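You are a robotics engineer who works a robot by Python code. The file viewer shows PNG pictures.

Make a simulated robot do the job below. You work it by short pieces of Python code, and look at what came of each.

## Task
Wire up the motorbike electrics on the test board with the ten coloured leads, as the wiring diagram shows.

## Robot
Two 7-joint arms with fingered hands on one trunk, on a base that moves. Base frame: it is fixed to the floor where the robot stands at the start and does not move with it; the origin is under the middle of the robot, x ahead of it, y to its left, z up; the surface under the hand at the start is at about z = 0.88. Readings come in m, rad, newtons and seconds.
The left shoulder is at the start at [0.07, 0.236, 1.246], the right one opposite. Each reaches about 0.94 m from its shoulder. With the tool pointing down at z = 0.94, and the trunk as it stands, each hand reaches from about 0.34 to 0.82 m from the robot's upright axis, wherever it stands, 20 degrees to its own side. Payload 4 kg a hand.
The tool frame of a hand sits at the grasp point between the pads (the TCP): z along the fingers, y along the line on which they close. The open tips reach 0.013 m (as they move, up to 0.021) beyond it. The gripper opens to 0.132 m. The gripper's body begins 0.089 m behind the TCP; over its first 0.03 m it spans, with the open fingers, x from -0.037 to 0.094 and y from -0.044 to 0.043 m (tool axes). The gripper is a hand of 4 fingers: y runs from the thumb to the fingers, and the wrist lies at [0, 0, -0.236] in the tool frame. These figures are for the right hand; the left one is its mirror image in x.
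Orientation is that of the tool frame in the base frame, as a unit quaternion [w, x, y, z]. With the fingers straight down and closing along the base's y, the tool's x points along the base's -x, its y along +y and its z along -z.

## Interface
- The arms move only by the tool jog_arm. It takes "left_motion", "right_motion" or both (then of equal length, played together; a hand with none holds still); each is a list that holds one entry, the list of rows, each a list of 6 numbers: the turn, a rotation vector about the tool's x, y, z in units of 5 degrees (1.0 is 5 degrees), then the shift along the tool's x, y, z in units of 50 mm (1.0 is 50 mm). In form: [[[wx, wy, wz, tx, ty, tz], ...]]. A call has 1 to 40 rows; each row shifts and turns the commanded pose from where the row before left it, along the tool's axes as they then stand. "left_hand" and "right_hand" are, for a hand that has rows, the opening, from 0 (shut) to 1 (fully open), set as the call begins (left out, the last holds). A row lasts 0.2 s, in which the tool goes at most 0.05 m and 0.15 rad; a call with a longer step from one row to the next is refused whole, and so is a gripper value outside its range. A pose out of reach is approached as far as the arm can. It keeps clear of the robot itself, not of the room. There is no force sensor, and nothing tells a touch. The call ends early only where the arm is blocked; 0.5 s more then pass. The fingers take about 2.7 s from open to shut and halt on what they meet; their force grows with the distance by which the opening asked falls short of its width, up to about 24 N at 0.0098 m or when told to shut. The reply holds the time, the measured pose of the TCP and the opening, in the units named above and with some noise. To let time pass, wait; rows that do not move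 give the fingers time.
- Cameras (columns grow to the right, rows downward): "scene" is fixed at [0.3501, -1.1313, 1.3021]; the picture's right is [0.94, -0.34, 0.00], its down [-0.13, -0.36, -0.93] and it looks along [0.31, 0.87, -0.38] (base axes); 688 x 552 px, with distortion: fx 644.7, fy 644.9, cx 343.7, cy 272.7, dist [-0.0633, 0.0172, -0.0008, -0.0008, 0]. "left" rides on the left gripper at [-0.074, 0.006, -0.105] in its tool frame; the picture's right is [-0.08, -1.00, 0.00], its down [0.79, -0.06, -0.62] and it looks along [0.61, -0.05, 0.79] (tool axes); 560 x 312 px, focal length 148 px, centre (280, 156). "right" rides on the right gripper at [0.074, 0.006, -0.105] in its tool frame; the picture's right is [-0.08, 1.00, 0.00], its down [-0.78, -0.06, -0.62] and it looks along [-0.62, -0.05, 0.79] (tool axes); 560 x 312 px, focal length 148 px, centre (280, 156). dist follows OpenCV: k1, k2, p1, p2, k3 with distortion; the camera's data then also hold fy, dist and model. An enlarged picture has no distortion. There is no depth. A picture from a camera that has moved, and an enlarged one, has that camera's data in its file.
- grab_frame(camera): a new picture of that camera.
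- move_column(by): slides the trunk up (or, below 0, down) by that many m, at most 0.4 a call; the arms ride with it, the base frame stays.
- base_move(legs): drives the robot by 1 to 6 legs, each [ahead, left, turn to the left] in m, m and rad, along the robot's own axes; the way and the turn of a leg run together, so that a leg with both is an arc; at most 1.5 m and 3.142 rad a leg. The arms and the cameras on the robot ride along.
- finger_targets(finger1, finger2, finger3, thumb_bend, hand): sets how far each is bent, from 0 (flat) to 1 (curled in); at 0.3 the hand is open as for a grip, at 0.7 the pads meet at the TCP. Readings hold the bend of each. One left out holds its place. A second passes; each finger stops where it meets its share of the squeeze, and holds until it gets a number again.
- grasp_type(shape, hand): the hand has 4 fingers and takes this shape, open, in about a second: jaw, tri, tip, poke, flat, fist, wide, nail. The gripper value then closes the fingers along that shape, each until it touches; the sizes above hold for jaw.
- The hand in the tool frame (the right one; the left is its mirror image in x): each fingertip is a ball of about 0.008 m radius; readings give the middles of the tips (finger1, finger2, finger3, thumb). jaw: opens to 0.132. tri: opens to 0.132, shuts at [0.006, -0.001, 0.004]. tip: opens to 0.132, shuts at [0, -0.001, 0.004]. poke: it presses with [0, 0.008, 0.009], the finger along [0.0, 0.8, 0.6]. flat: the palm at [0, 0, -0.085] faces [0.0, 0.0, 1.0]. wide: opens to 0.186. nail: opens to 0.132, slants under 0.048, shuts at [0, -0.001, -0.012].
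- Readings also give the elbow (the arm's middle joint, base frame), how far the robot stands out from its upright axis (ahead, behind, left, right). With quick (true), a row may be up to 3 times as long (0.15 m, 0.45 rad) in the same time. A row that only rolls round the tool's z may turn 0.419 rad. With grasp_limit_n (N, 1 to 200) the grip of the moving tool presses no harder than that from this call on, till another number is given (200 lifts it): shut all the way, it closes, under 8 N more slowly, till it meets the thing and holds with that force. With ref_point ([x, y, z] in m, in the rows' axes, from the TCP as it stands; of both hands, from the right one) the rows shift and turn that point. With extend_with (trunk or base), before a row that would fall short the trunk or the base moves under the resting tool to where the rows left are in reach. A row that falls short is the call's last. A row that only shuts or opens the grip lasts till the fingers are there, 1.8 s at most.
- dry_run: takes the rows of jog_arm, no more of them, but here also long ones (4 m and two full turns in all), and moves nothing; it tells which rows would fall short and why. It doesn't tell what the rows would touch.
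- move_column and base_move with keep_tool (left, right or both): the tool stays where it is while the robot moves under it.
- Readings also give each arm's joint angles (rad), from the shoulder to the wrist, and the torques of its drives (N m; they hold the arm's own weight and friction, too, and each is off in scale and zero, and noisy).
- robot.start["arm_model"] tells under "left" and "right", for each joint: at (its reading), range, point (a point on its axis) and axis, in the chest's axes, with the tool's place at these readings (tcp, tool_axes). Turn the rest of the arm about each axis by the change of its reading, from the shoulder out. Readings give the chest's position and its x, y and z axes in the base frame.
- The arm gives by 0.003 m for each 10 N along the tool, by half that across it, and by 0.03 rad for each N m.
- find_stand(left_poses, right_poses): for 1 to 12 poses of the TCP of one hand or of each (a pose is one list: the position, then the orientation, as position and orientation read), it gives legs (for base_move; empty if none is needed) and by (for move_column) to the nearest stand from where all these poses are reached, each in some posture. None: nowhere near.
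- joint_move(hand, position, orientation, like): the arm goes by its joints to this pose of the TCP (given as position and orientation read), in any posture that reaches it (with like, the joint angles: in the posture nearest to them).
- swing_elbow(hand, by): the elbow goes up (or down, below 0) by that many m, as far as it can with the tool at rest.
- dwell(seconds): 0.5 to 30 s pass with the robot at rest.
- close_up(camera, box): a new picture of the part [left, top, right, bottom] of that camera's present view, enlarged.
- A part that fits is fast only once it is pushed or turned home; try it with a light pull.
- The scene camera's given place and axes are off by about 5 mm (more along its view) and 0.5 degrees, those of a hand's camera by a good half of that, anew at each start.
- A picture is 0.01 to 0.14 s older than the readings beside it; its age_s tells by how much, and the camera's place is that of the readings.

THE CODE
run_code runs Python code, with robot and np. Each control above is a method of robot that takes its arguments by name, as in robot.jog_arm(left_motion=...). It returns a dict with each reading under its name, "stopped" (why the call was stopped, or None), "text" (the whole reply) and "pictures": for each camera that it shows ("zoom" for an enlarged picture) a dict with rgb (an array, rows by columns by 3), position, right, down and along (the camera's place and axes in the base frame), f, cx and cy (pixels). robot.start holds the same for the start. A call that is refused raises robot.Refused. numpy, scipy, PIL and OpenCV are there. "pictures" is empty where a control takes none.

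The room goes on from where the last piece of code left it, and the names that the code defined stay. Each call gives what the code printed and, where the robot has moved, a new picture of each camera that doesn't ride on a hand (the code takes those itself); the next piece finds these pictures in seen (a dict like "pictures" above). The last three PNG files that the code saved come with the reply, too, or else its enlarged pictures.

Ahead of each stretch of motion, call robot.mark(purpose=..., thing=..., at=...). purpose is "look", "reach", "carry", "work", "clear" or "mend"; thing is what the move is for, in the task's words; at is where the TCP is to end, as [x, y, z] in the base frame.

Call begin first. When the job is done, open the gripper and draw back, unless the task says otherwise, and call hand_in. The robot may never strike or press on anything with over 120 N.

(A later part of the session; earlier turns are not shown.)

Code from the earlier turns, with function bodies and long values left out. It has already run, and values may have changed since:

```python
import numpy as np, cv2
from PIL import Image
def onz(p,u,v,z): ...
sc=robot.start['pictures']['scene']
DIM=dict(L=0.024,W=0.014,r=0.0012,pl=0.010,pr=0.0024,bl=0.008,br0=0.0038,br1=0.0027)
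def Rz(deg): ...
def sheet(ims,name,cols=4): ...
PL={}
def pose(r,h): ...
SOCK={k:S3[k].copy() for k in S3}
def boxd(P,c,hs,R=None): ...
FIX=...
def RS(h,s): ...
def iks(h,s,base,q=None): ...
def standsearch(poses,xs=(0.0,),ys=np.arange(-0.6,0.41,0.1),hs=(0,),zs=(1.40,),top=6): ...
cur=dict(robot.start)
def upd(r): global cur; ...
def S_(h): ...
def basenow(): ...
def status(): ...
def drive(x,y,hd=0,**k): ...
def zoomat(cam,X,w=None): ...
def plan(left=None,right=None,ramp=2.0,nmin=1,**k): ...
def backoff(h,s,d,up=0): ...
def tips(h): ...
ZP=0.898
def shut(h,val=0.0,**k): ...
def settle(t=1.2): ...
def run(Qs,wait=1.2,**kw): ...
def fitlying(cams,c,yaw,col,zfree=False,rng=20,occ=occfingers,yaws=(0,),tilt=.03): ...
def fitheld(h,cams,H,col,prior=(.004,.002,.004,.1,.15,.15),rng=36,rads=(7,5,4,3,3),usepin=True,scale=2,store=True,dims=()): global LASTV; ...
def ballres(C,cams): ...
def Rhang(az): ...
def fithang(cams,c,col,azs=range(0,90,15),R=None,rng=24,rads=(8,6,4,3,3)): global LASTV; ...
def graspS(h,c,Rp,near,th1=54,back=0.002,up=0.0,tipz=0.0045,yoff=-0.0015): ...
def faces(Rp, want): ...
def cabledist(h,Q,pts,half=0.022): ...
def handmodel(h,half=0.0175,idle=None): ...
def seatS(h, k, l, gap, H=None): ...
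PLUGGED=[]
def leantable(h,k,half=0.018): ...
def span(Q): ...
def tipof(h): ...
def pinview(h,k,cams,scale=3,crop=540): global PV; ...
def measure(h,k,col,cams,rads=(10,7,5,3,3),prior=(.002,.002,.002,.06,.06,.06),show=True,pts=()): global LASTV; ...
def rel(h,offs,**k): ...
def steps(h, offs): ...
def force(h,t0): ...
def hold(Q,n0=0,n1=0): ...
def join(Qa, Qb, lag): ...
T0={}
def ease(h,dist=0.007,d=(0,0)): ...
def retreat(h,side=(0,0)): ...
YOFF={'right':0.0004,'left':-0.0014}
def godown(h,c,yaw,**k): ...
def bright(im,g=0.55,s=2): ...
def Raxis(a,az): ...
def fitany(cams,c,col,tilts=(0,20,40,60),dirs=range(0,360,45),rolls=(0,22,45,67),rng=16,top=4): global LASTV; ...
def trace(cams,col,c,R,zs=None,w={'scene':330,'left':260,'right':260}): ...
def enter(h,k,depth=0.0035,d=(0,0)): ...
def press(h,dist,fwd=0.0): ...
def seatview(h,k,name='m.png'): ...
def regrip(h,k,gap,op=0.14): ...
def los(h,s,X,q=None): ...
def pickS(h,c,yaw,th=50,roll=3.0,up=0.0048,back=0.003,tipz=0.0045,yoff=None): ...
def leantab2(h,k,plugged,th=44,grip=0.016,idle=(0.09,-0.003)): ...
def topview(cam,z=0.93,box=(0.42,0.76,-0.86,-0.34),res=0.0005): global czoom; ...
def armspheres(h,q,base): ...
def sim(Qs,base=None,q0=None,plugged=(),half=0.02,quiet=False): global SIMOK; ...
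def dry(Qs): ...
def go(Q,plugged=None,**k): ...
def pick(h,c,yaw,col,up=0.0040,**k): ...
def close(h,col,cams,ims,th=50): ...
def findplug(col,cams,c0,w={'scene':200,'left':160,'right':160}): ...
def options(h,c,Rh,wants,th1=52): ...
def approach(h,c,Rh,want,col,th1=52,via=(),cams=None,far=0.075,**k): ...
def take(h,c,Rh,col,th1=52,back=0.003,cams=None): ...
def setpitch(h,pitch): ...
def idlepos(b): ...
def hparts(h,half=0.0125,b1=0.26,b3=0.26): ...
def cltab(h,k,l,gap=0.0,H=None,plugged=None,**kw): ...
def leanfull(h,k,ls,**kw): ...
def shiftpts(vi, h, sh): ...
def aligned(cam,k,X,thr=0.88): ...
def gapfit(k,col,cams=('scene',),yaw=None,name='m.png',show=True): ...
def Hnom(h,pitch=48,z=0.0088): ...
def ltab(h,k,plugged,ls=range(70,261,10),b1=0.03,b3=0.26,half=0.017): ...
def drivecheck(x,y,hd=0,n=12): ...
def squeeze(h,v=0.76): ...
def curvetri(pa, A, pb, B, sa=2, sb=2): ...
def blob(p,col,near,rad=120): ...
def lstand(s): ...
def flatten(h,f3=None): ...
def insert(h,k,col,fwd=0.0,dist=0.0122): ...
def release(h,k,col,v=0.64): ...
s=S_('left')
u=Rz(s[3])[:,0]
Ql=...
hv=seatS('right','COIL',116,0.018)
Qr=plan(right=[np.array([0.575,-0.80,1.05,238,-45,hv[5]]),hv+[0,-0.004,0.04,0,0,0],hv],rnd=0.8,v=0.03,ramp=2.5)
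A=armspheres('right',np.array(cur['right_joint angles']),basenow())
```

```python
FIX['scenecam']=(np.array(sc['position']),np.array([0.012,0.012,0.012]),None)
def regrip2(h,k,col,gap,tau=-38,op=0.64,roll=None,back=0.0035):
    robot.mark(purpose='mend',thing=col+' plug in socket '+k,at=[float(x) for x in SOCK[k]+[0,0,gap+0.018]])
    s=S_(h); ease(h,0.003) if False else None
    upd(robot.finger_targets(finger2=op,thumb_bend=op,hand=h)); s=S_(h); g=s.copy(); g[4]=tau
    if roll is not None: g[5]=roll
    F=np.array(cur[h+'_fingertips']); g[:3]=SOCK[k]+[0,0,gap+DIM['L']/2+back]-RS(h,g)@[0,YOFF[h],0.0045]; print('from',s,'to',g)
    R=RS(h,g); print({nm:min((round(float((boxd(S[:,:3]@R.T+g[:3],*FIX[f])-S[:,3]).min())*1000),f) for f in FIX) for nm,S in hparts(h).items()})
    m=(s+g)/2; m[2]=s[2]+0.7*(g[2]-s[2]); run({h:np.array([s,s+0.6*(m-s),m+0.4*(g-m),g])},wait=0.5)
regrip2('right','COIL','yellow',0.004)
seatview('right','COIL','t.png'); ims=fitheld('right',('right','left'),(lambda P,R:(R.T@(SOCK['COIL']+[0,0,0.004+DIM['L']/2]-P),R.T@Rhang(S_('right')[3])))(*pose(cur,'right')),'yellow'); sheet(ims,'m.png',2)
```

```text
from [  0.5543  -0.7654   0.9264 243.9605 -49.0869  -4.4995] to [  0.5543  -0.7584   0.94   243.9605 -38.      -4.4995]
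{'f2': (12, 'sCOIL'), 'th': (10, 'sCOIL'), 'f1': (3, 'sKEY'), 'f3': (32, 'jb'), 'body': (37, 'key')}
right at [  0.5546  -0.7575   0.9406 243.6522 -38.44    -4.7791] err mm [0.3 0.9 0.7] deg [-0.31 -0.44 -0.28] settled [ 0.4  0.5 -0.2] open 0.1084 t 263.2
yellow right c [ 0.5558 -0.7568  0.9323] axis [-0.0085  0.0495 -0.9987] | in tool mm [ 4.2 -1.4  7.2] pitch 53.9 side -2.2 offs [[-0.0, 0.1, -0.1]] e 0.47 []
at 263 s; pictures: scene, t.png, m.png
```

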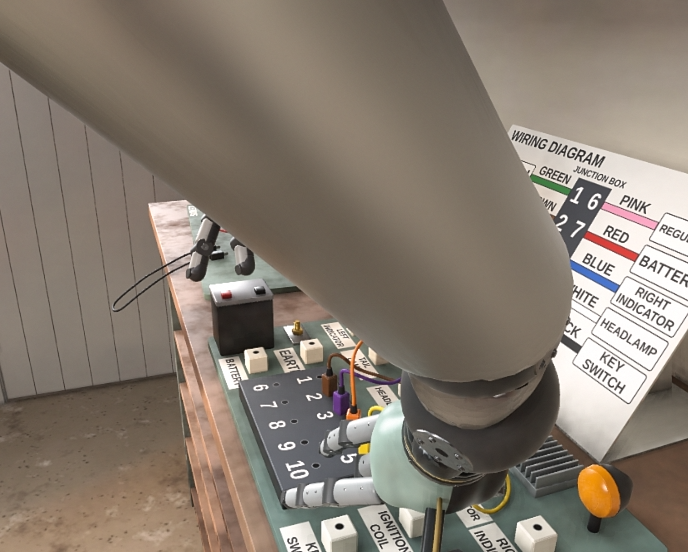

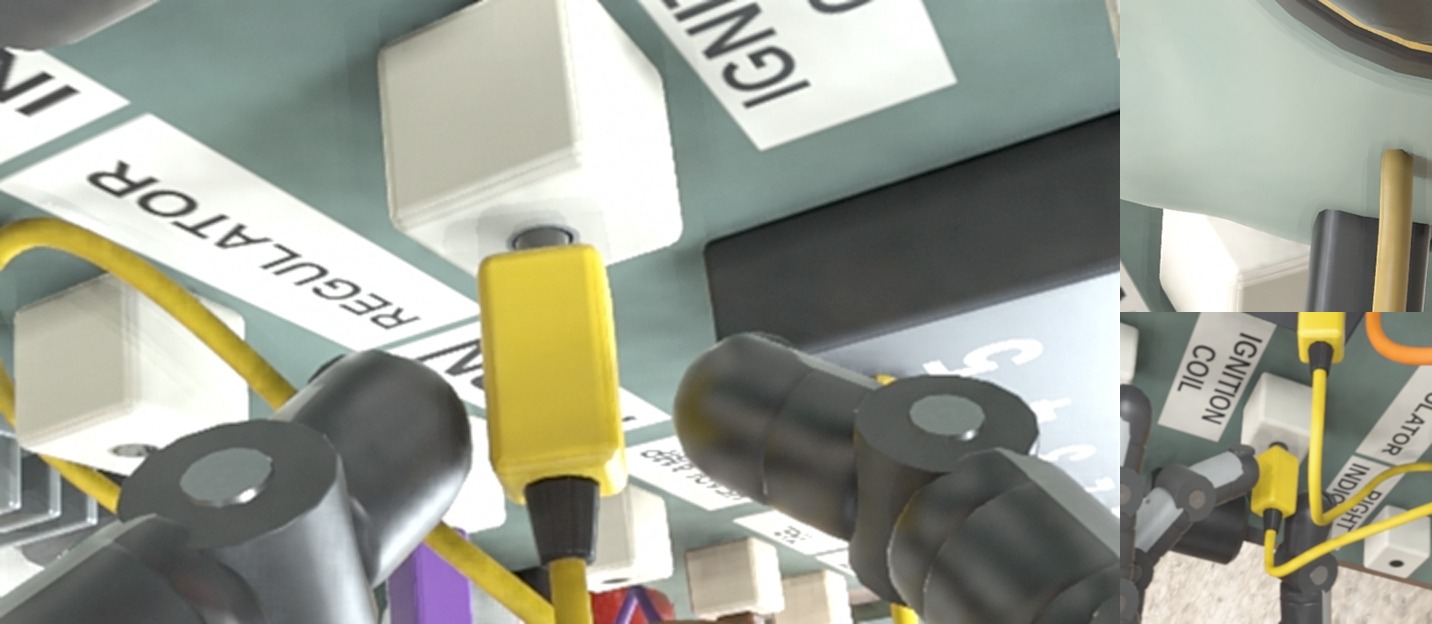

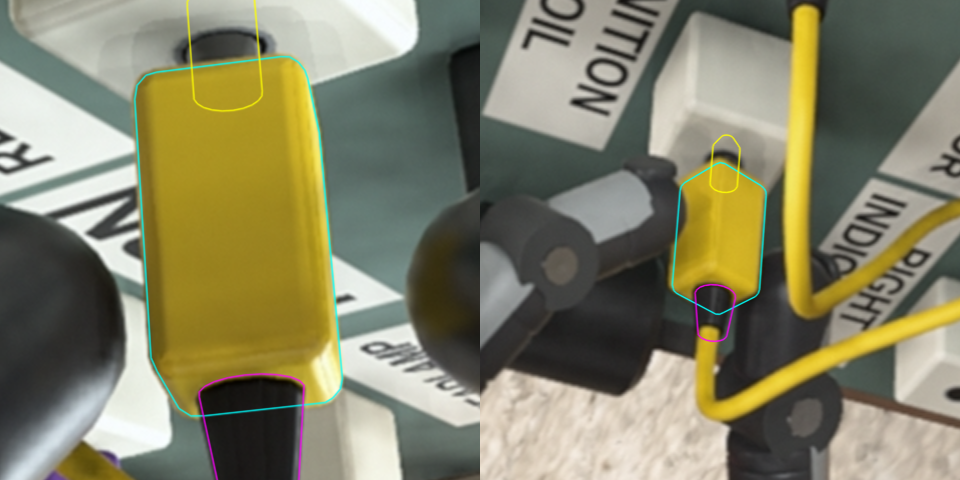

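```python
h='right'; T0[h]=np.array(cur[h+'_joint torques']); shut(h,0.0); flatten(h); print(force(h,T0[h]))
robot.mark(purpose='work',thing='yellow plug into IGNITION COIL socket',at=[0.5546,-0.7575,0.936])
press(h,0.0105); seatview(h,'COIL','t.png'); gapfit('COIL','yellow',cams=('left',));
```

```text
right open 0.0114 tips [[0.0001, 0.014, 0.0052], [-0.0007, -0.0156, 0.0037]] t 263.9
right [0.03, 0.67, 0.01, 0.66] [[0.0001, 0.014, 0.0052], [-0.0001, -0.0153, 0.0029]]
[-0.1 -0.1 -1.1]
right at [  0.5554  -0.7574   0.932  243.7592 -38.5799  -4.7752] err mm [1.  0.5 1.6] deg [-0.02 -0.11 -0.05] settled [0.2 0.5 0.5] open 0.105 t 266.0
force [-0.3 -1.9 -0.3] dz -8.9
COIL yellow gap 3.8 xy [0.1 0. ] axis [ 0.001  0.004 -1.   ] e 0.79 []
at 266 s; pictures: scene, t.png, m.png
```

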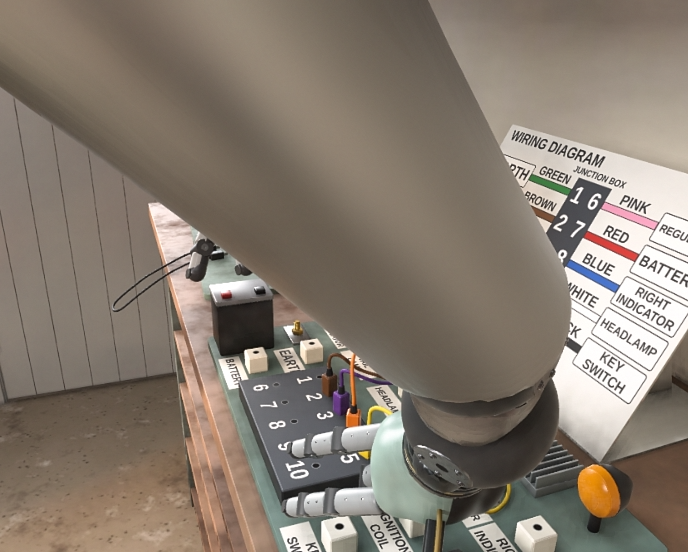

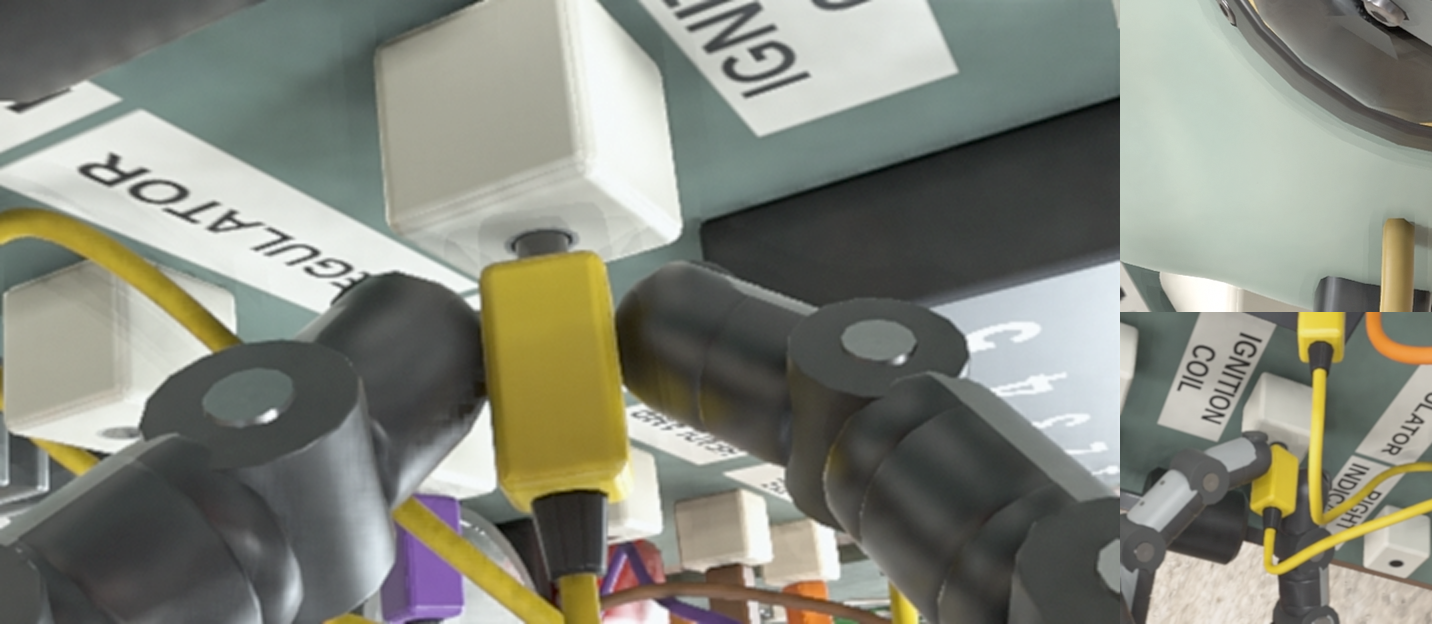

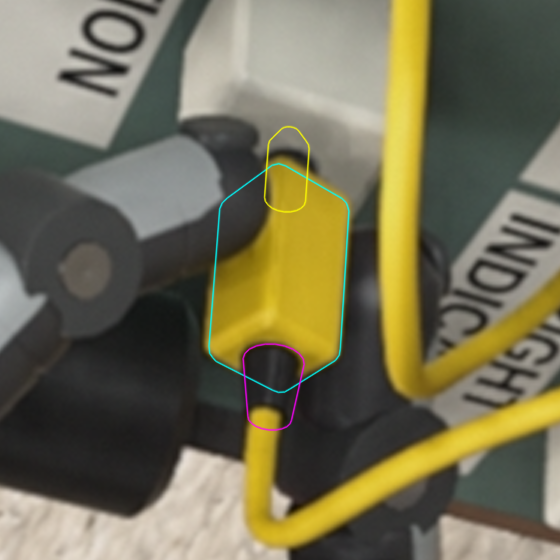

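```python
def apart(h): F=np.array(cur[h+'_fingertips']); return float(np.linalg.norm(F[1]-F[3])*1000)
def grip(h,val=0.0,need=25.6):
    shut(h,val)
    for i in range(4):
        if apart(h)<need: break
        settle(0.5)
    print(h,'apart %.1f'%apart(h),cur[h+'_bend'],'t',cur['time_s']); return apart(h)<need
robot.mark(purpose='mend',thing='yellow plug in IGNITION COIL socket',at=[0.5546,-0.7575,0.9405])
run(steps(h,[[0,-0.0005,0.004],[0,-0.001,0.0085]]),wait=0.4); T0[h]=np.array(cur[h+'_joint torques'])
ok=grip(h); print(force(h,T0[h]),tips(h).round(4)); seatview(h,'COIL','t.png')
```

```text
right at [  0.5543  -0.7587   0.9393 243.6099 -38.4817  -4.8252] err mm [-1.  -0.3 -1.2] deg [-0.15  0.1  -0.05] settled [-0.8  0.5 -0.6] open 0.1051 t 266.8
right open 0.0095 tips [[0.0006, 0.0136, 0.0051], [0.0007, -0.0146, 0.0036]] t 267.4
right apart 28.2 [0.0, 0.66, 0.01, 0.68] t 267.4
[-1.1  0.5  0. ] [[ 0.4499 -0.7417  0.9405]
 [ 0.5426 -0.7512  0.935 ]
 [ 0.4652 -0.7097  0.9686]
 [ 0.5681 -0.7633  0.9342]]
at 267 s; pictures: scene, t.png
```

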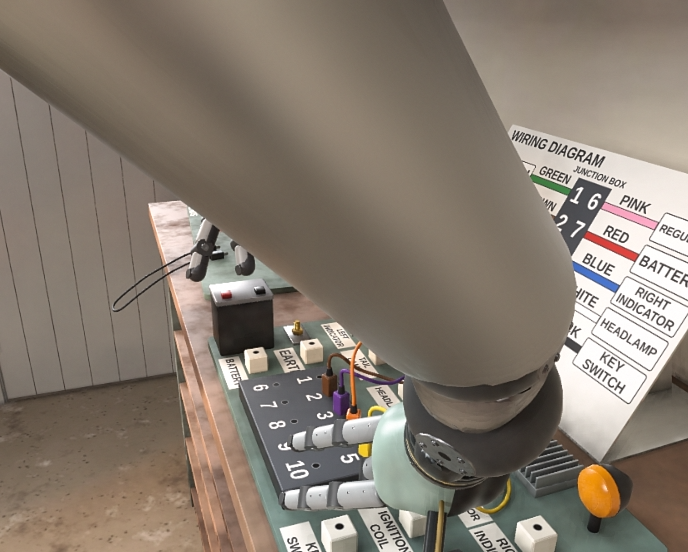

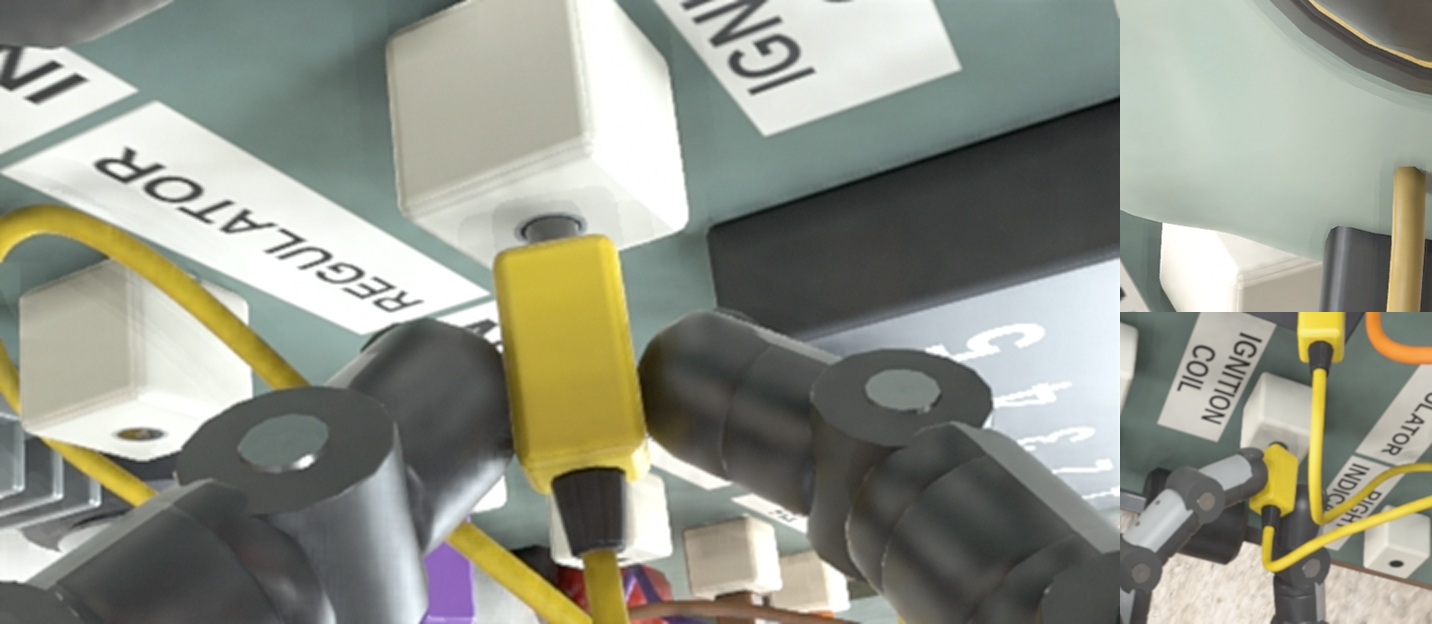

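```python
r=upd(robot.jog_arm(right_motion=[[[0.]*6]*4])); print(apart(h),cur[h+'_bend'],cur[h+'_opening'],cur['time_s']); print(r['text'][:600])
```

```text
23.00173906468813 [0.16, 0.68, 0.16, 0.67] 0.0103 268.4
time_s: 268.4
left_position: [0.5109, -0.5902, 1.0903]
left_orientation: [0.179, 0.779, -0.547, 0.25]
left_opening: 0.108
left_shape: fingers
left_bend: [0.04, 0.64, 0.26, 0.64]
left_fingertips: [[-0.0234, 0.101, -0.0105], [0.0004, 0.0178, 0.0049], [0.0232, 0.0782, 0.0043], [-0.0001, -0.0202, 0.0045]]
left_joint angles: [1.609, 0.51, -1.908, 2.014, -0.644, -0.239, 0.155]
left_joint torques: [25.11, 0.37, 11.32, -0.17, 1.36, -0.18, 0.14]
left_elbow: [0.4204, -0.1525, 1.4338]
right_position: [0.5547, -0.7595, 0.938]
right_orientation: [0.258, -0.51, 0.794, 0.208]
right_opening: 0.0103
right_shap
at 268 s; pictures: scene
```

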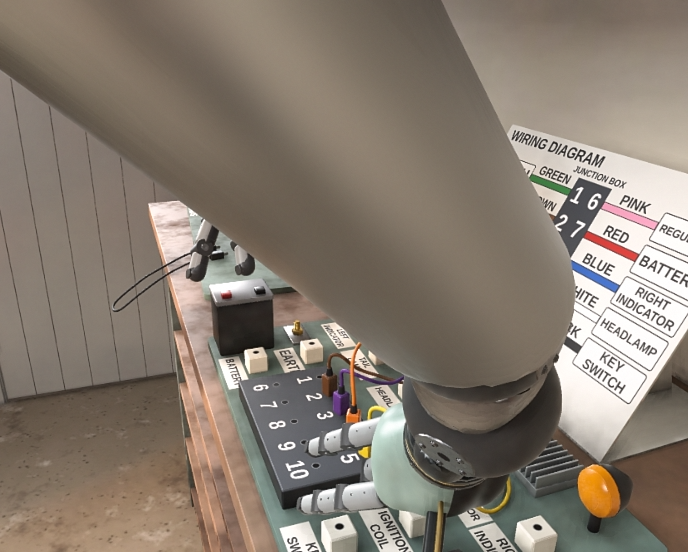

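```python
def grip(h,val=0.0,need=25.3):
    shut(h,val)
    for i in range(3):
        if apart(h)<need: break
        upd(robot.jog_arm(**{h+'_motion':[[[0.]*6]*2]}))
    print(h,'apart %.1f'%apart(h),cur[h+'_bend'],'t',cur['time_s']); return apart(h)<need
flatten(h); print(apart(h),force(h,T0[h]))
robot.mark(purpose='work',thing='yellow plug into IGNITION COIL socket',at=[0.5546,-0.7585,0.934])
press(h,0.0098); seatview(h,'COIL','t.png'); gapfit('COIL','yellow',cams=('left',));
```

```text
right [0.02, 0.68, 0.17, 0.67] [[0.0004, 0.0114, 0.0034], [0.0002, -0.0116, 0.0032]]
23.00173906468813 [0.1 0.2 1. ]
right at [  0.5567  -0.7575   0.9329 243.9135 -38.4715  -4.7281] err mm [2.  2.  4.7] deg [ 0.2  -0.04  0.19] settled [1.  1.  0.4] open 0.1015 t 270.4
force [  2.7   0.2 -10.3] dz -5.1
COIL yellow gap -2.7 xy [0.1 0. ] axis [-0.     0.002 -1.   ] e 0.81 []
at 270 s; pictures: scene, t.png, m.png
```

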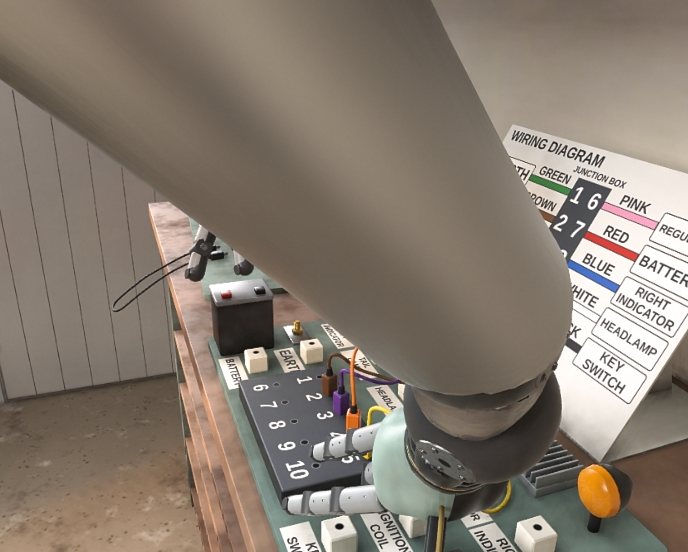

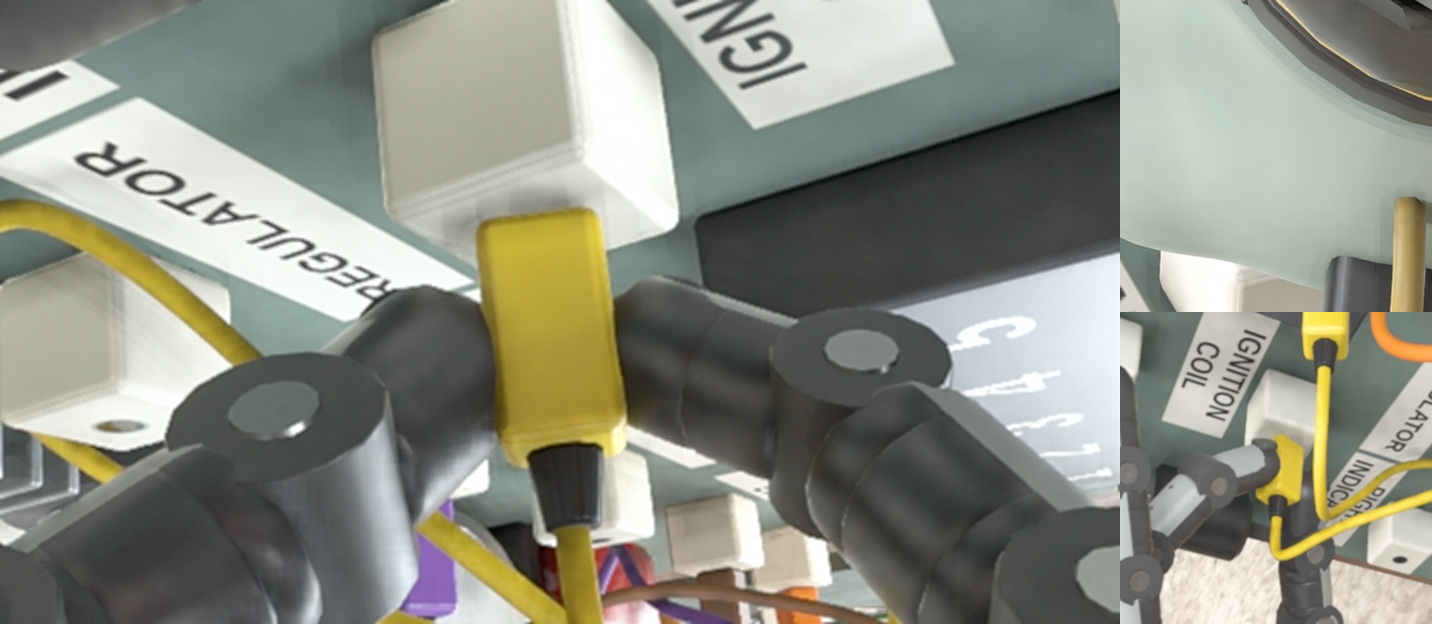

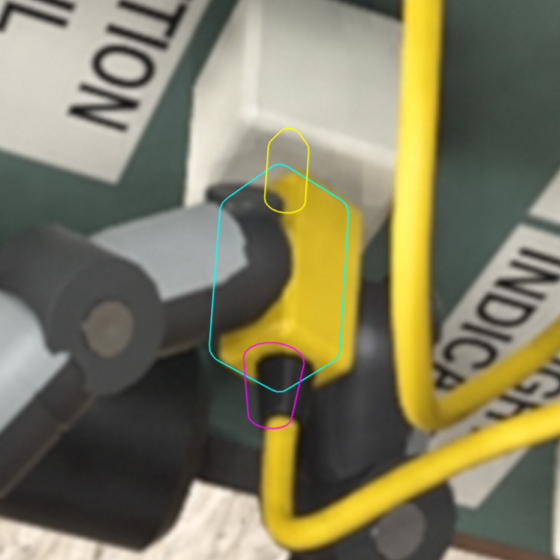

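```python
press(h,0.002); a=bright(zoomat(h,SOCK['COIL']+[0,0,0.004])['rgb'],0.75,2); ease(h,0.008); b=bright(zoomat(h,SOCK['COIL']+[0,0,0.004])['rgb'],0.75,2)
Image.fromarray(np.vstack([a,b])).save('t.png')
```

```text
right at [  0.5567  -0.7573   0.9327 243.9615 -38.5554  -4.5983] err mm [-0.1  0.2  1.8] deg [ 0.05 -0.08  0.13] settled [1.  1.  0.4] open 0.1015 t 270.9
force [  3.8   1.3 -15.9] dz -0.2
right at [  0.5564  -0.7577   0.9346 243.7244 -38.1161  -4.8177] err mm [-0.2 -0.4 -6. ] deg [-0.24  0.44 -0.22] settled [ 1.1  0.6 -0.9] open 0.1015 t 271.6
force [ 1.9 -1.9 -1.4] dz 2.0
at 272 s; pictures: scene, t.png
```

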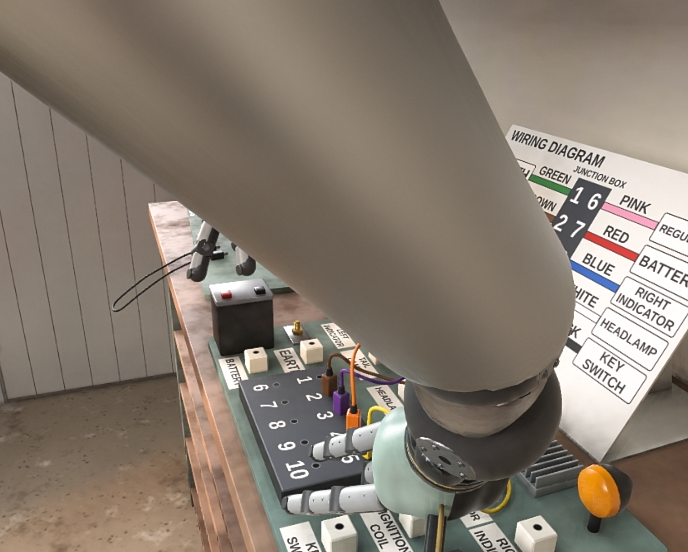

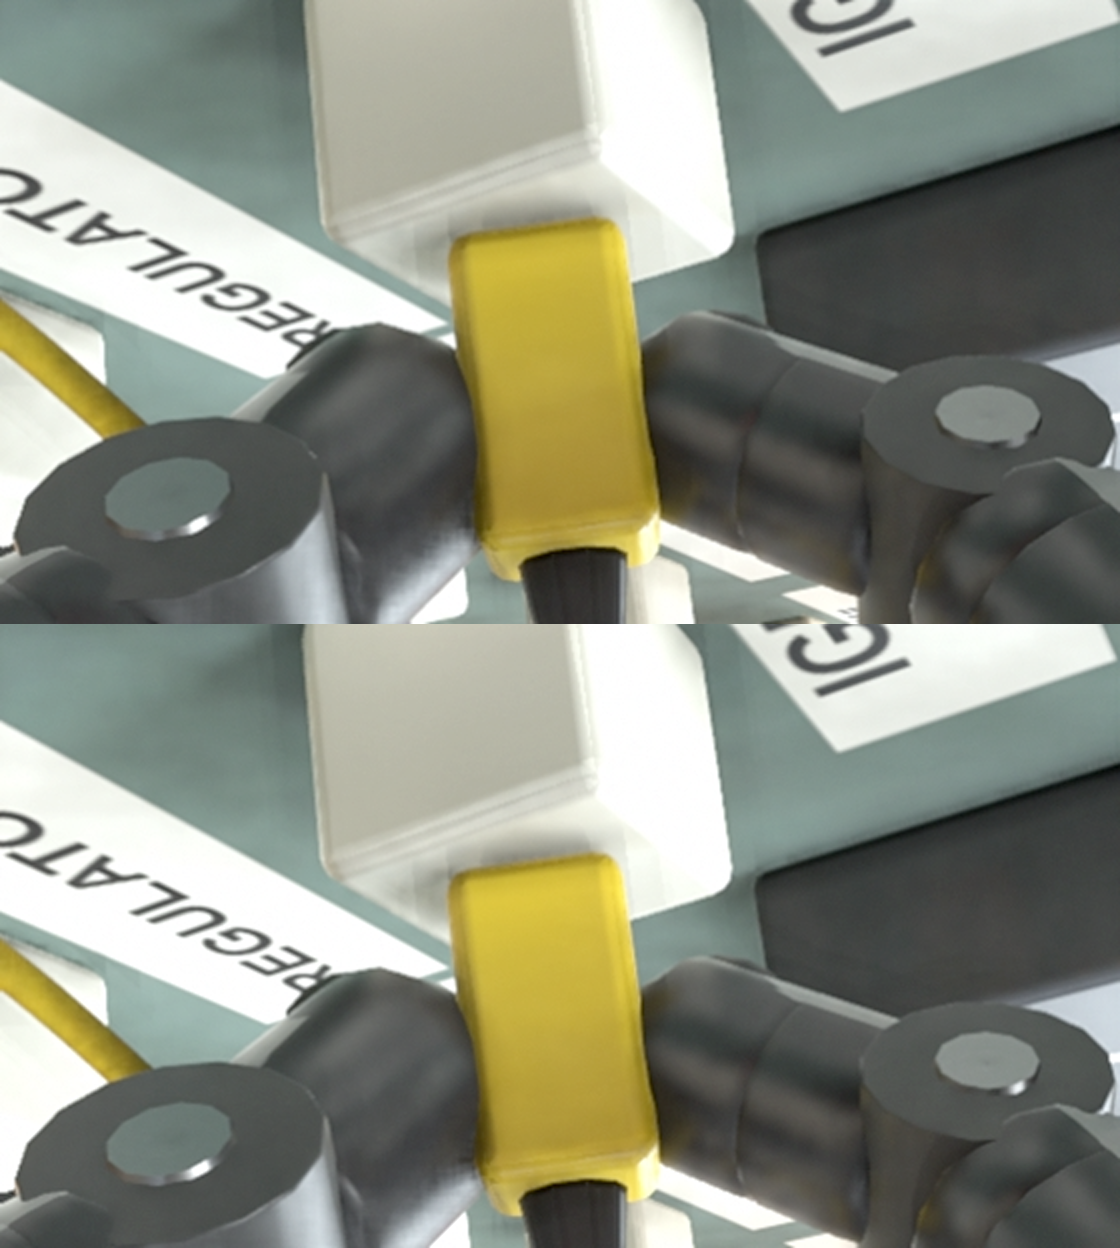

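```python
release('right','COIL','yellow')
b=basenow(); q0=np.array(cur['right_joint angles']); XW=np.array([0.765,-0.105,0.9])
for E in([0.58,-0.74,1.12,235,-35,0],[0.62,-0.80,1.12,215,-30,0],[0.56,-0.70,1.15,240,-35,0],[0.55,-0.72,1.20,245,-35,0],[0.52,-0.74,1.22,245,-35,0],[0.5,-0.76,1.25,240,-30,0]):
    E=np.array(E,float); m,q=iks('right',E,b,q0); A=armspheres('right',q,b)
    print(E,round(m,2),los('right',E,XW,q),los('right',E,SOCK['HEAD'],q),round((np.linalg.norm(A[:,:3]-np.array(sc['position']),axis=1)-A[:,3]).min(),3))
for h_,ps_ in(('left',-70),('right',290)):
    g=pickS(h_,np.array([0.78,-0.105,ZP]),ps_); print(h_,g); standsearch([(h_,g)],xs=(0.04,0.08),ys=np.arange(-0.6,0.61,0.1),hs=(-20,0,20),zs=(1.43,),top=6)
```

```text
right [0.0, 0.64, 0.17, 0.64]
[  0.58  -0.74   1.12 235.   -35.     0.  ] 0.54 -0.002 0.043 0.091
[  0.62  -0.8    1.12 215.   -30.     0.  ] 0.61 0.022 0.049 0.108
[  0.56  -0.7    1.15 240.   -35.     0.  ] 0.46 0.009 0.081 0.1
[  0.55  -0.72   1.2  245.   -35.     0.  ] 0.46 0.048 0.11 0.123
[  0.52  -0.74   1.22 245.   -35.     0.  ] 0.36 0.056 0.113 0.136
[  0.5   -0.76   1.25 240.   -30.     0.  ] 0.3 0.078 0.133 0.162
left [  0.7782  -0.0988   0.905  -73.569   49.9065   4.6611]
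(0.84, 0.08, np.float64(-0.0), -20, 1.43, [0.84])
(0.84, 0.08, np.float64(-0.1), -20, 1.43, [0.84])
(0.81, 0.08, np.float64(-0.2), -20, 1.43, [0.81])
(0.81, 0.04, np.float64(-0.2), -20, 1.43, [0.81])
(0.8, 0.04, np.float64(-0.0), -20, 1.43, [0.8])
(0.79, 0.08, np.float64(-0.3), -20, 1.43, [0.79])
right [  0.7783  -0.0988   0.905  293.569   49.9065  -4.6611]
(0.72, 0.08, np.float64(0.5), 20, 1.43, [0.72])
(0.59, 0.04, np.float64(0.4), 20, 1.43, [0.59])
(0.53, 0.08, np.float64(0.4), 20, 1.43, [0.53])
(0.46, 0.04, np.float64(0.3), 20, 1.43, [0.46])
(0.38, 0.04, np.float64(0.2), 20, 1.43, [0.38])
(0.37, 0.08, np.float64(0.3), 0, 1.43, [0.37])
at 273 s; pictures: scene
```

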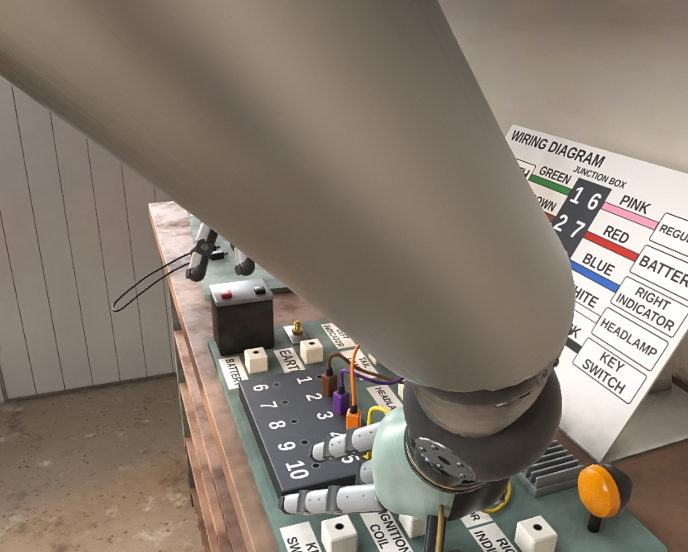

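```python
g=pickS('left',np.array([0.78,-0.105,ZP]),-70)
o=standsearch([('left',g),('left',np.r_[0.68,-0.04,1.33,-85,50,0]),('right',graspS('right',np.array([0.62,-0.12,0.913]),Rhang(245),245,th1=52,yoff=0,back=0.003))],xs=(0.04,0.08),ys=np.arange(-0.5,0.11,0.1),zs=(1.43,),top=6)
s=S_('right'); u=Rz(s[3])[:,0]
Qr=plan(right=[s+np.r_[u*0.014+[0,0,0.018],0,0,0],s+np.r_[u*0.02+[0,0,0.07],0,0,0],np.array([0.55,-0.73,1.19,243,-35,0])],rnd=0.8,v=0.035,ramp=2.5)
Ql=plan(left=[np.array([0.56,-0.44,1.12,-170,0,0]),np.array([0.665,-0.39,1.10,-73,48,3])],rnd=1.0,ramp=2.5)
Q=join(Qr,Ql,0); robot.mark(purpose='reach',thing='white lead, first plug',at=[float(x) for x in g[:3]])
go(Q,wait=0.3,left_hand=0.18)
p=zoomat('scene',np.array([0.72,-0.01,0.89]),170); Image.fromarray(bright(p['rgb'],0.8,2)).save('m.png')
```

```text
(0.33, 0.08, np.float64(-0.1), 0, 1.43, [0.62, 0.33, 0.8])
(0.31, 0.08, np.float64(-0.2), 0, 1.43, [0.64, 0.31, 0.79])
(0.26, 0.08, np.float64(-0.0), 0, 1.43, [0.36, 0.26, 0.81])
(0.26, 0.08, np.float64(-0.3), 0, 1.43, [0.44, 0.26, 0.54])
left rows 28 joint margin min 0.17 end 0.48 | hand 0.092 shelf at 19 | arm 0.077 shelf at 20 q [ 1.2   0.89 -1.37  1.55 -0.77  0.25  2.53]
right rows 28 joint margin min 0.44 end 0.44 | hand 0.002 pCOIL at 0 | arm 0.031 scenecam at 2 q [ 1.56  1.2  -1.51  2.06 -1.02  0.16 -0.19]
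arm-arm 0.084 at 6, end 0.308
dry ok
right at [  0.5486  -0.7316   1.1909 243.058  -35.1544  -0.3004] err mm [-1.4 -1.6  0.9] deg [ 0.06 -0.15 -0.3 ] settled [ 1.8 -0.9  0.5] open 0.1086 t 279.6
left at [  0.6627  -0.3891   1.098  -72.5803  48.2609   2.7594] err mm [-2.3  0.9 -2. ] deg [ 0.42  0.26 -0.24] settled [-0.2  0.4 -2.4] open 0.0236 t 279.6
at 280 s; pictures: scene, m.png
```

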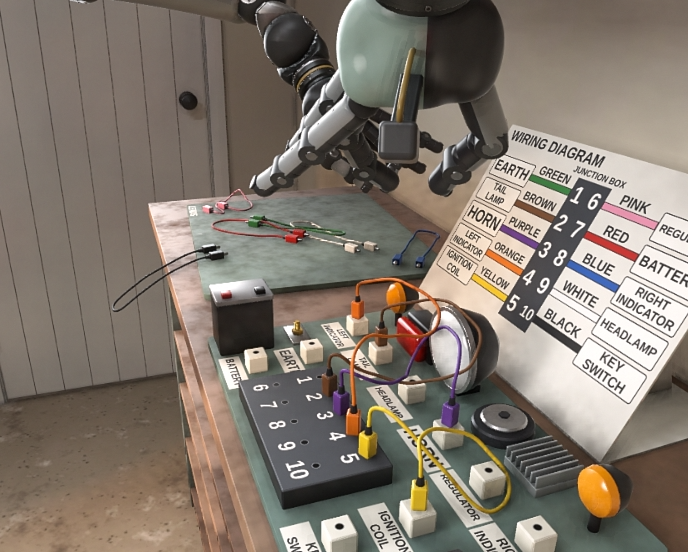

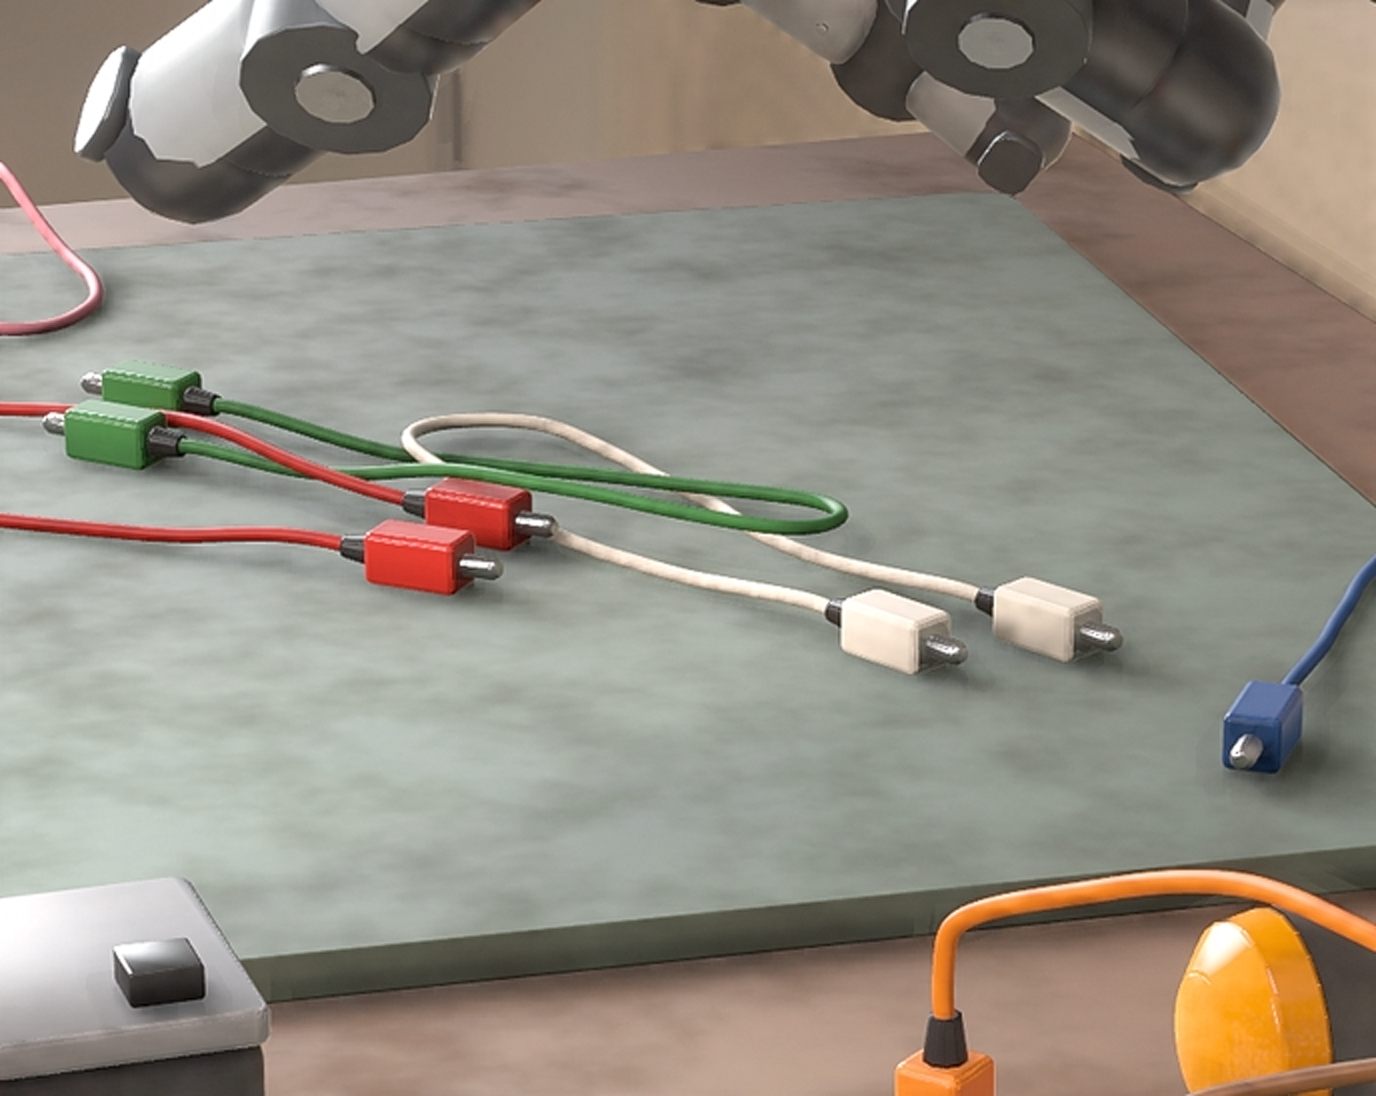

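```python
ims=[]
for key,uv,yaw in((('white',0),(895,632),-68),(('white',1),(1048,618),-68),(('red',0),(420,557),-48),(('red',1),(478,512),-48),(('green',0),(115,435),146),(('green',1),(152,385),146)):
    c=onz(p,uv[0]/2,uv[1]/2,ZP); c,yaw,im=fitlying(('scene',),c,yaw,key[0],rng=8,yaws=(-10,0,10)); PL[key]=(c,yaw); ims+=im
sheet(ims,'t.png',3)
tv=topview('left',z=0.895,box=(0.48,0.88,-0.24,0.16),res=0.0005); Image.fromarray(tv).save('m.png') if isinstance(tv,np.ndarray) else tv.save('m.png')
```

```text
white [ 0.7399 -0.0986  0.8973] [-61.6   0.9   0.4] offs [] e 0.44
white [ 0.7757 -0.1013  0.8973] [-63.2   0.3   0. ] offs [] e 0.47
red [ 0.6512 -0.0163  0.8973] [-43.8   0.    0.4] offs [] e 0.35
red [0.6735 0.0104 0.8973] [-48.4   0.3   0.6] offs [] e 0.46
green [0.6039 0.097  0.8973] [132.5   0.1   0.2] offs [] e 0.31
green [0.623  0.1416 0.8973] [139.   -0.1   0. ] offs [] e 0.21
at 280 s; pictures: t.png, m.png
```

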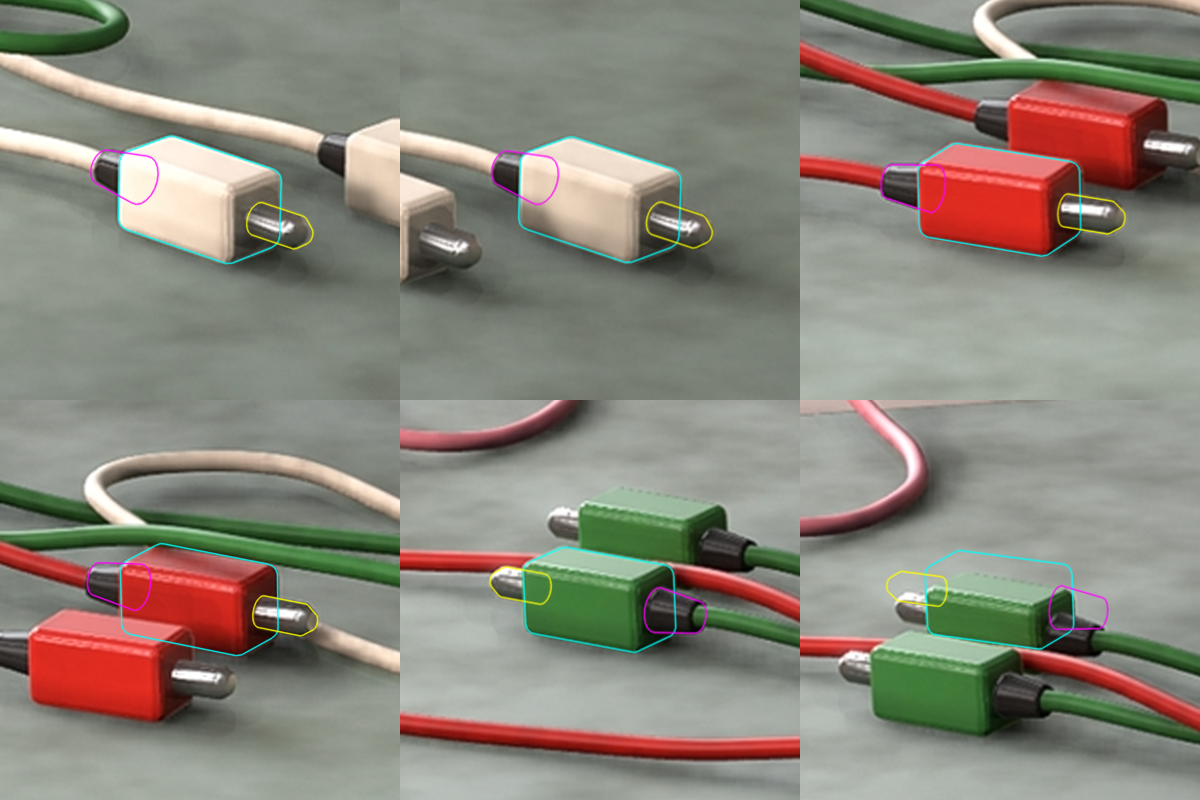

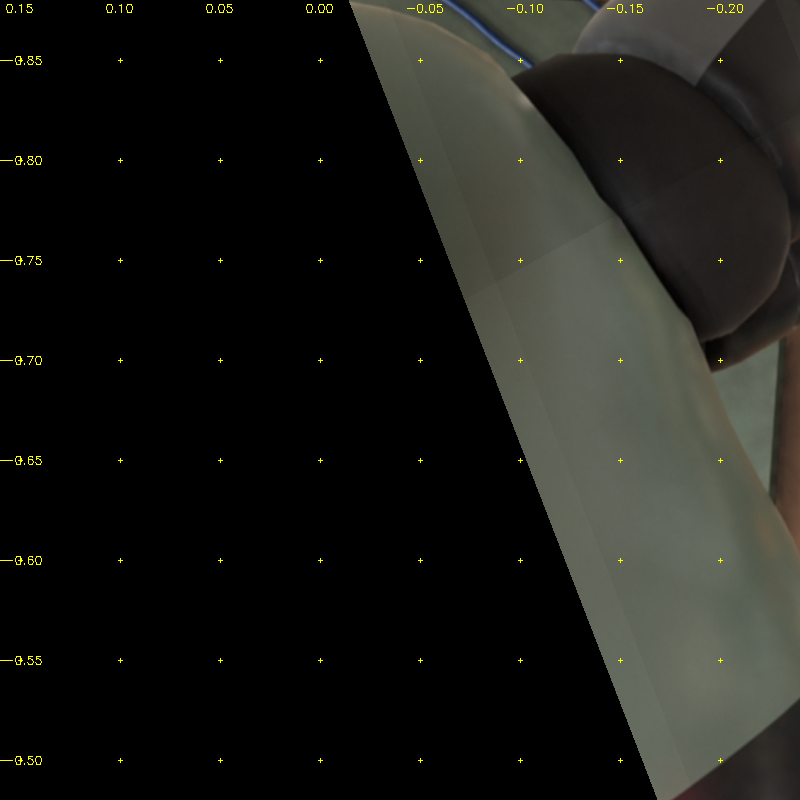

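```python
PL[('green',1)]=(np.array([0.629,0.128,ZP]),142)
P_=list(PLUGGED)
for a,b in(('7','BAT'),('1','EARTH'),('9','HEAD')):
    for k in(a,b):
        for h in('left','right'): ltab(h,k,P_+[a,b])
    P_+=[a,b]; print()
c,yaw=PL[('red',0)]; g=pickS('left',c,yaw); g1=pickS('left',c,yaw,th=30)
o=standsearch([('left',g),('left',g1),('left',np.r_[0.60,-0.08,1.32,-80,50,0]),('right',graspS('right',np.array([0.60,-0.12,0.913]),Rhang(245),245,th1=52,yoff=0,back=0.003))],xs=(-0.02,0.03,0.08),ys=np.arange(-0.5,0.11,0.1),zs=(1.43,),top=8)
```

```text
l 7 90:-1(th p2) 100:1(body bat) 110:7 120:10 130:10 140:10 150:10 160:10 170:6 180:3(f1 jb) 190:3(f1 jb) 200:0(f3 p4) 210:0(f3 p4) 220:-3(f1 p5) 230:0(f1 p4) 260:0(f1 p4)
r 7 90:-2(th p3) 100:0(th p3) 110:3(th p3) 120:6 130:10 140:10 150:10 160:10 170:10 180:9 210:1(f1 pBAT) 220:8 230:10 240:10 250:3(body bat) 260:-1(body bat)
l BAT 210:-2(f1 p7) 220:3(f1 jb) 230:3(f1 jb) 240:3(f1 jb) 250:10 260:8
r BAT 70:-1(body p2) 80:5 90:4 100:12 110:11 120:11 130:6

l 1 80:-1(f1 pBAT) 140:3(f1 jb) 150:3(f1 jb) 160:1(f2 p7) 230:0(f2 p2) 240:5 250:6 260:1(th p7)
r 1 70:3(f1 jb) 80:3(body p5) 90:1(f2 p7) 100:3(f2 p7) 110:10 120:5 130:-1(th p2) 190:-3(f3 pEARTH) 200:-2(th p7) 210:1(th p7) 220:2(f1 pEARTH)
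l EARTH 200:-2(f1 p2) 210:2(f1 p1) 220:7 230:-1(body p7) 250:2(f3 pTAIL) 260:3(body p3)
r EARTH 70:2(f3 pBAT) 90:-4(f3 pBAT) 100:2(body p3) 110:-4(f3 bat) 240:4(body bat) 250:-3(f1 pLIND)

l 9 90:-2(th p3) 100:0(th p3) 110:3(th p3) 120:6 130:10 140:10 150:10 160:10 170:10 180:9 190:3(f1 sKEY) 200:3(f1 sKEY) 210:10 220:4 230:1(f3 p5) 240:3(f3 p5) 250:6 260:3(f2 p5)
r 9 90:-2(th p5) 100:0(th p5) 110:3(th p5) 120:6 130:10 140:10 150:10 160:2(f3 p7) 190:3(f1 jb) 200:0(f3 p2) 210:0(f3 p2) 220:-3(f1 p1) 230:0(f1 p2) 260:0(f1 p2)
l HEAD 150:-2(f1 p4) 160:2(f3 pHORN) 180:1(f3 pHORN) 190:6 200:-1(f1 pHORN) 210:-3(f1 pHORN)
r HEAD 150:-4(f1 p1) 160:4 170:-1(f3 pTAIL) 180:4 190:3(f1 pTAIL)

(0.33, -0.02, np.float64(-0.2), 0, 1.43, [0.86, 0.6, 0.33, 0.66])
(0.32, 0.08, np.float64(-0.3), 0, 1.43, [0.82, 0.6, 0.32, 0.57])
(0.31, 0.03, np.float64(-0.3), 0, 1.43, [0.85, 0.59, 0.31, 0.5])
(0.3, -0.02, np.float64(-0.3), 0, 1.43, [0.83, 0.61, 0.3, 0.39])
(0.28, 0.03, np.float64(-0.2), 0, 1.43, [0.84, 0.56, 0.28, 0.75])
(0.27, -0.02, np.float64(-0.1), 0, 1.43, [0.85, 0.62, 0.27, 0.73])
(0.23, -0.02, np.float64(0.1), 0, 1.43, [0.53, 0.37, 0.23, 0.71])
(0.23, -0.02, np.float64(-0.0), 0, 1.43, [0.73, 0.59, 0.23, 0.72])
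at 280 s; pictures: none, as the robot has not moved
```

```python
drivecheck(0.02,-0.22)
robot.mark(purpose='reach',thing='red lead, first plug',at=[float(x) for x in g1[:3]])
r=drive(0.02,-0.22); print(r.get('stopped')); status()
h='left'; Q=plan(left=[backoff(h,g1,0.03,0.05),backoff(h,g1,0.012,0.02)],rnd=1.0,v=0.035,ramp=2.5)
if go(Q,wait=0.6):
    c,yaw,ims=fitlying((h,'scene'),c,yaw,'red',rng=10); c1_,y1_,ims1=fitlying((h,'scene'),*PL[('red',1)],'red',rng=6); sheet(ims+ims1,'t.png',4)
    print('neighbour along, across',(Rz(yaw).T@(c1_-c)*1000).round(1))
    pl=zoomat('left',np.array([0.66,0.02,0.9]),260); Image.fromarray(bright(pl['rgb'],0.8,2)).save('m.png')
```

```text
[('left', (0.089, 'diag', np.float64(0.0))), ('right', (0.126, 'scenecam', np.float64(0.0)))]
None
t 282.2 base [0.0155, -0.2287, 0.002] chest [0.0235, -0.2263, 1.4319]
left [  0.6518  -0.0867   1.0993 -72.2871  48.3145   2.8639] open 0.0236 q [ 1.24  0.92 -1.44  1.59 -0.72  0.25  2.56]
right [  0.5391  -0.4293   1.1906 243.7143 -35.0221   0.1103] open 0.1086 q [ 1.97  1.19 -2.    2.1  -0.84  0.21 -0.13]
left rows 8 joint margin min 0.26 end 0.32 | hand 0.032 mat at 8 | arm 0.161 mat at 8 q [ 0.87  0.83 -1.22  1.48 -0.78 -0.29  2.69]
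arm-arm 0.310 at 0, end 0.387
dry ok
left at [  0.6436  -0.0087   0.9359 -45.3481  29.8446   3.3402] err mm [ 0.7 -0.1 -0.5] deg [ 0.22 -0.11 -0.12] settled [-0.3  1.1 -2. ] open 0.0236 t 284.3
red [ 0.6509 -0.0146  0.8973] [-43.    0.2   0.4] offs [[0.3, -0.2, -0.4]] e 0.63
red [0.6731 0.0114 0.8972] [-49.5   0.3  -0.4] offs [[0.4, -0.2, -0.1]] e 0.56
neighbour along, across [-1.5 34.1 -0.1]
at 284 s; pictures: scene, t.png, m.png
```

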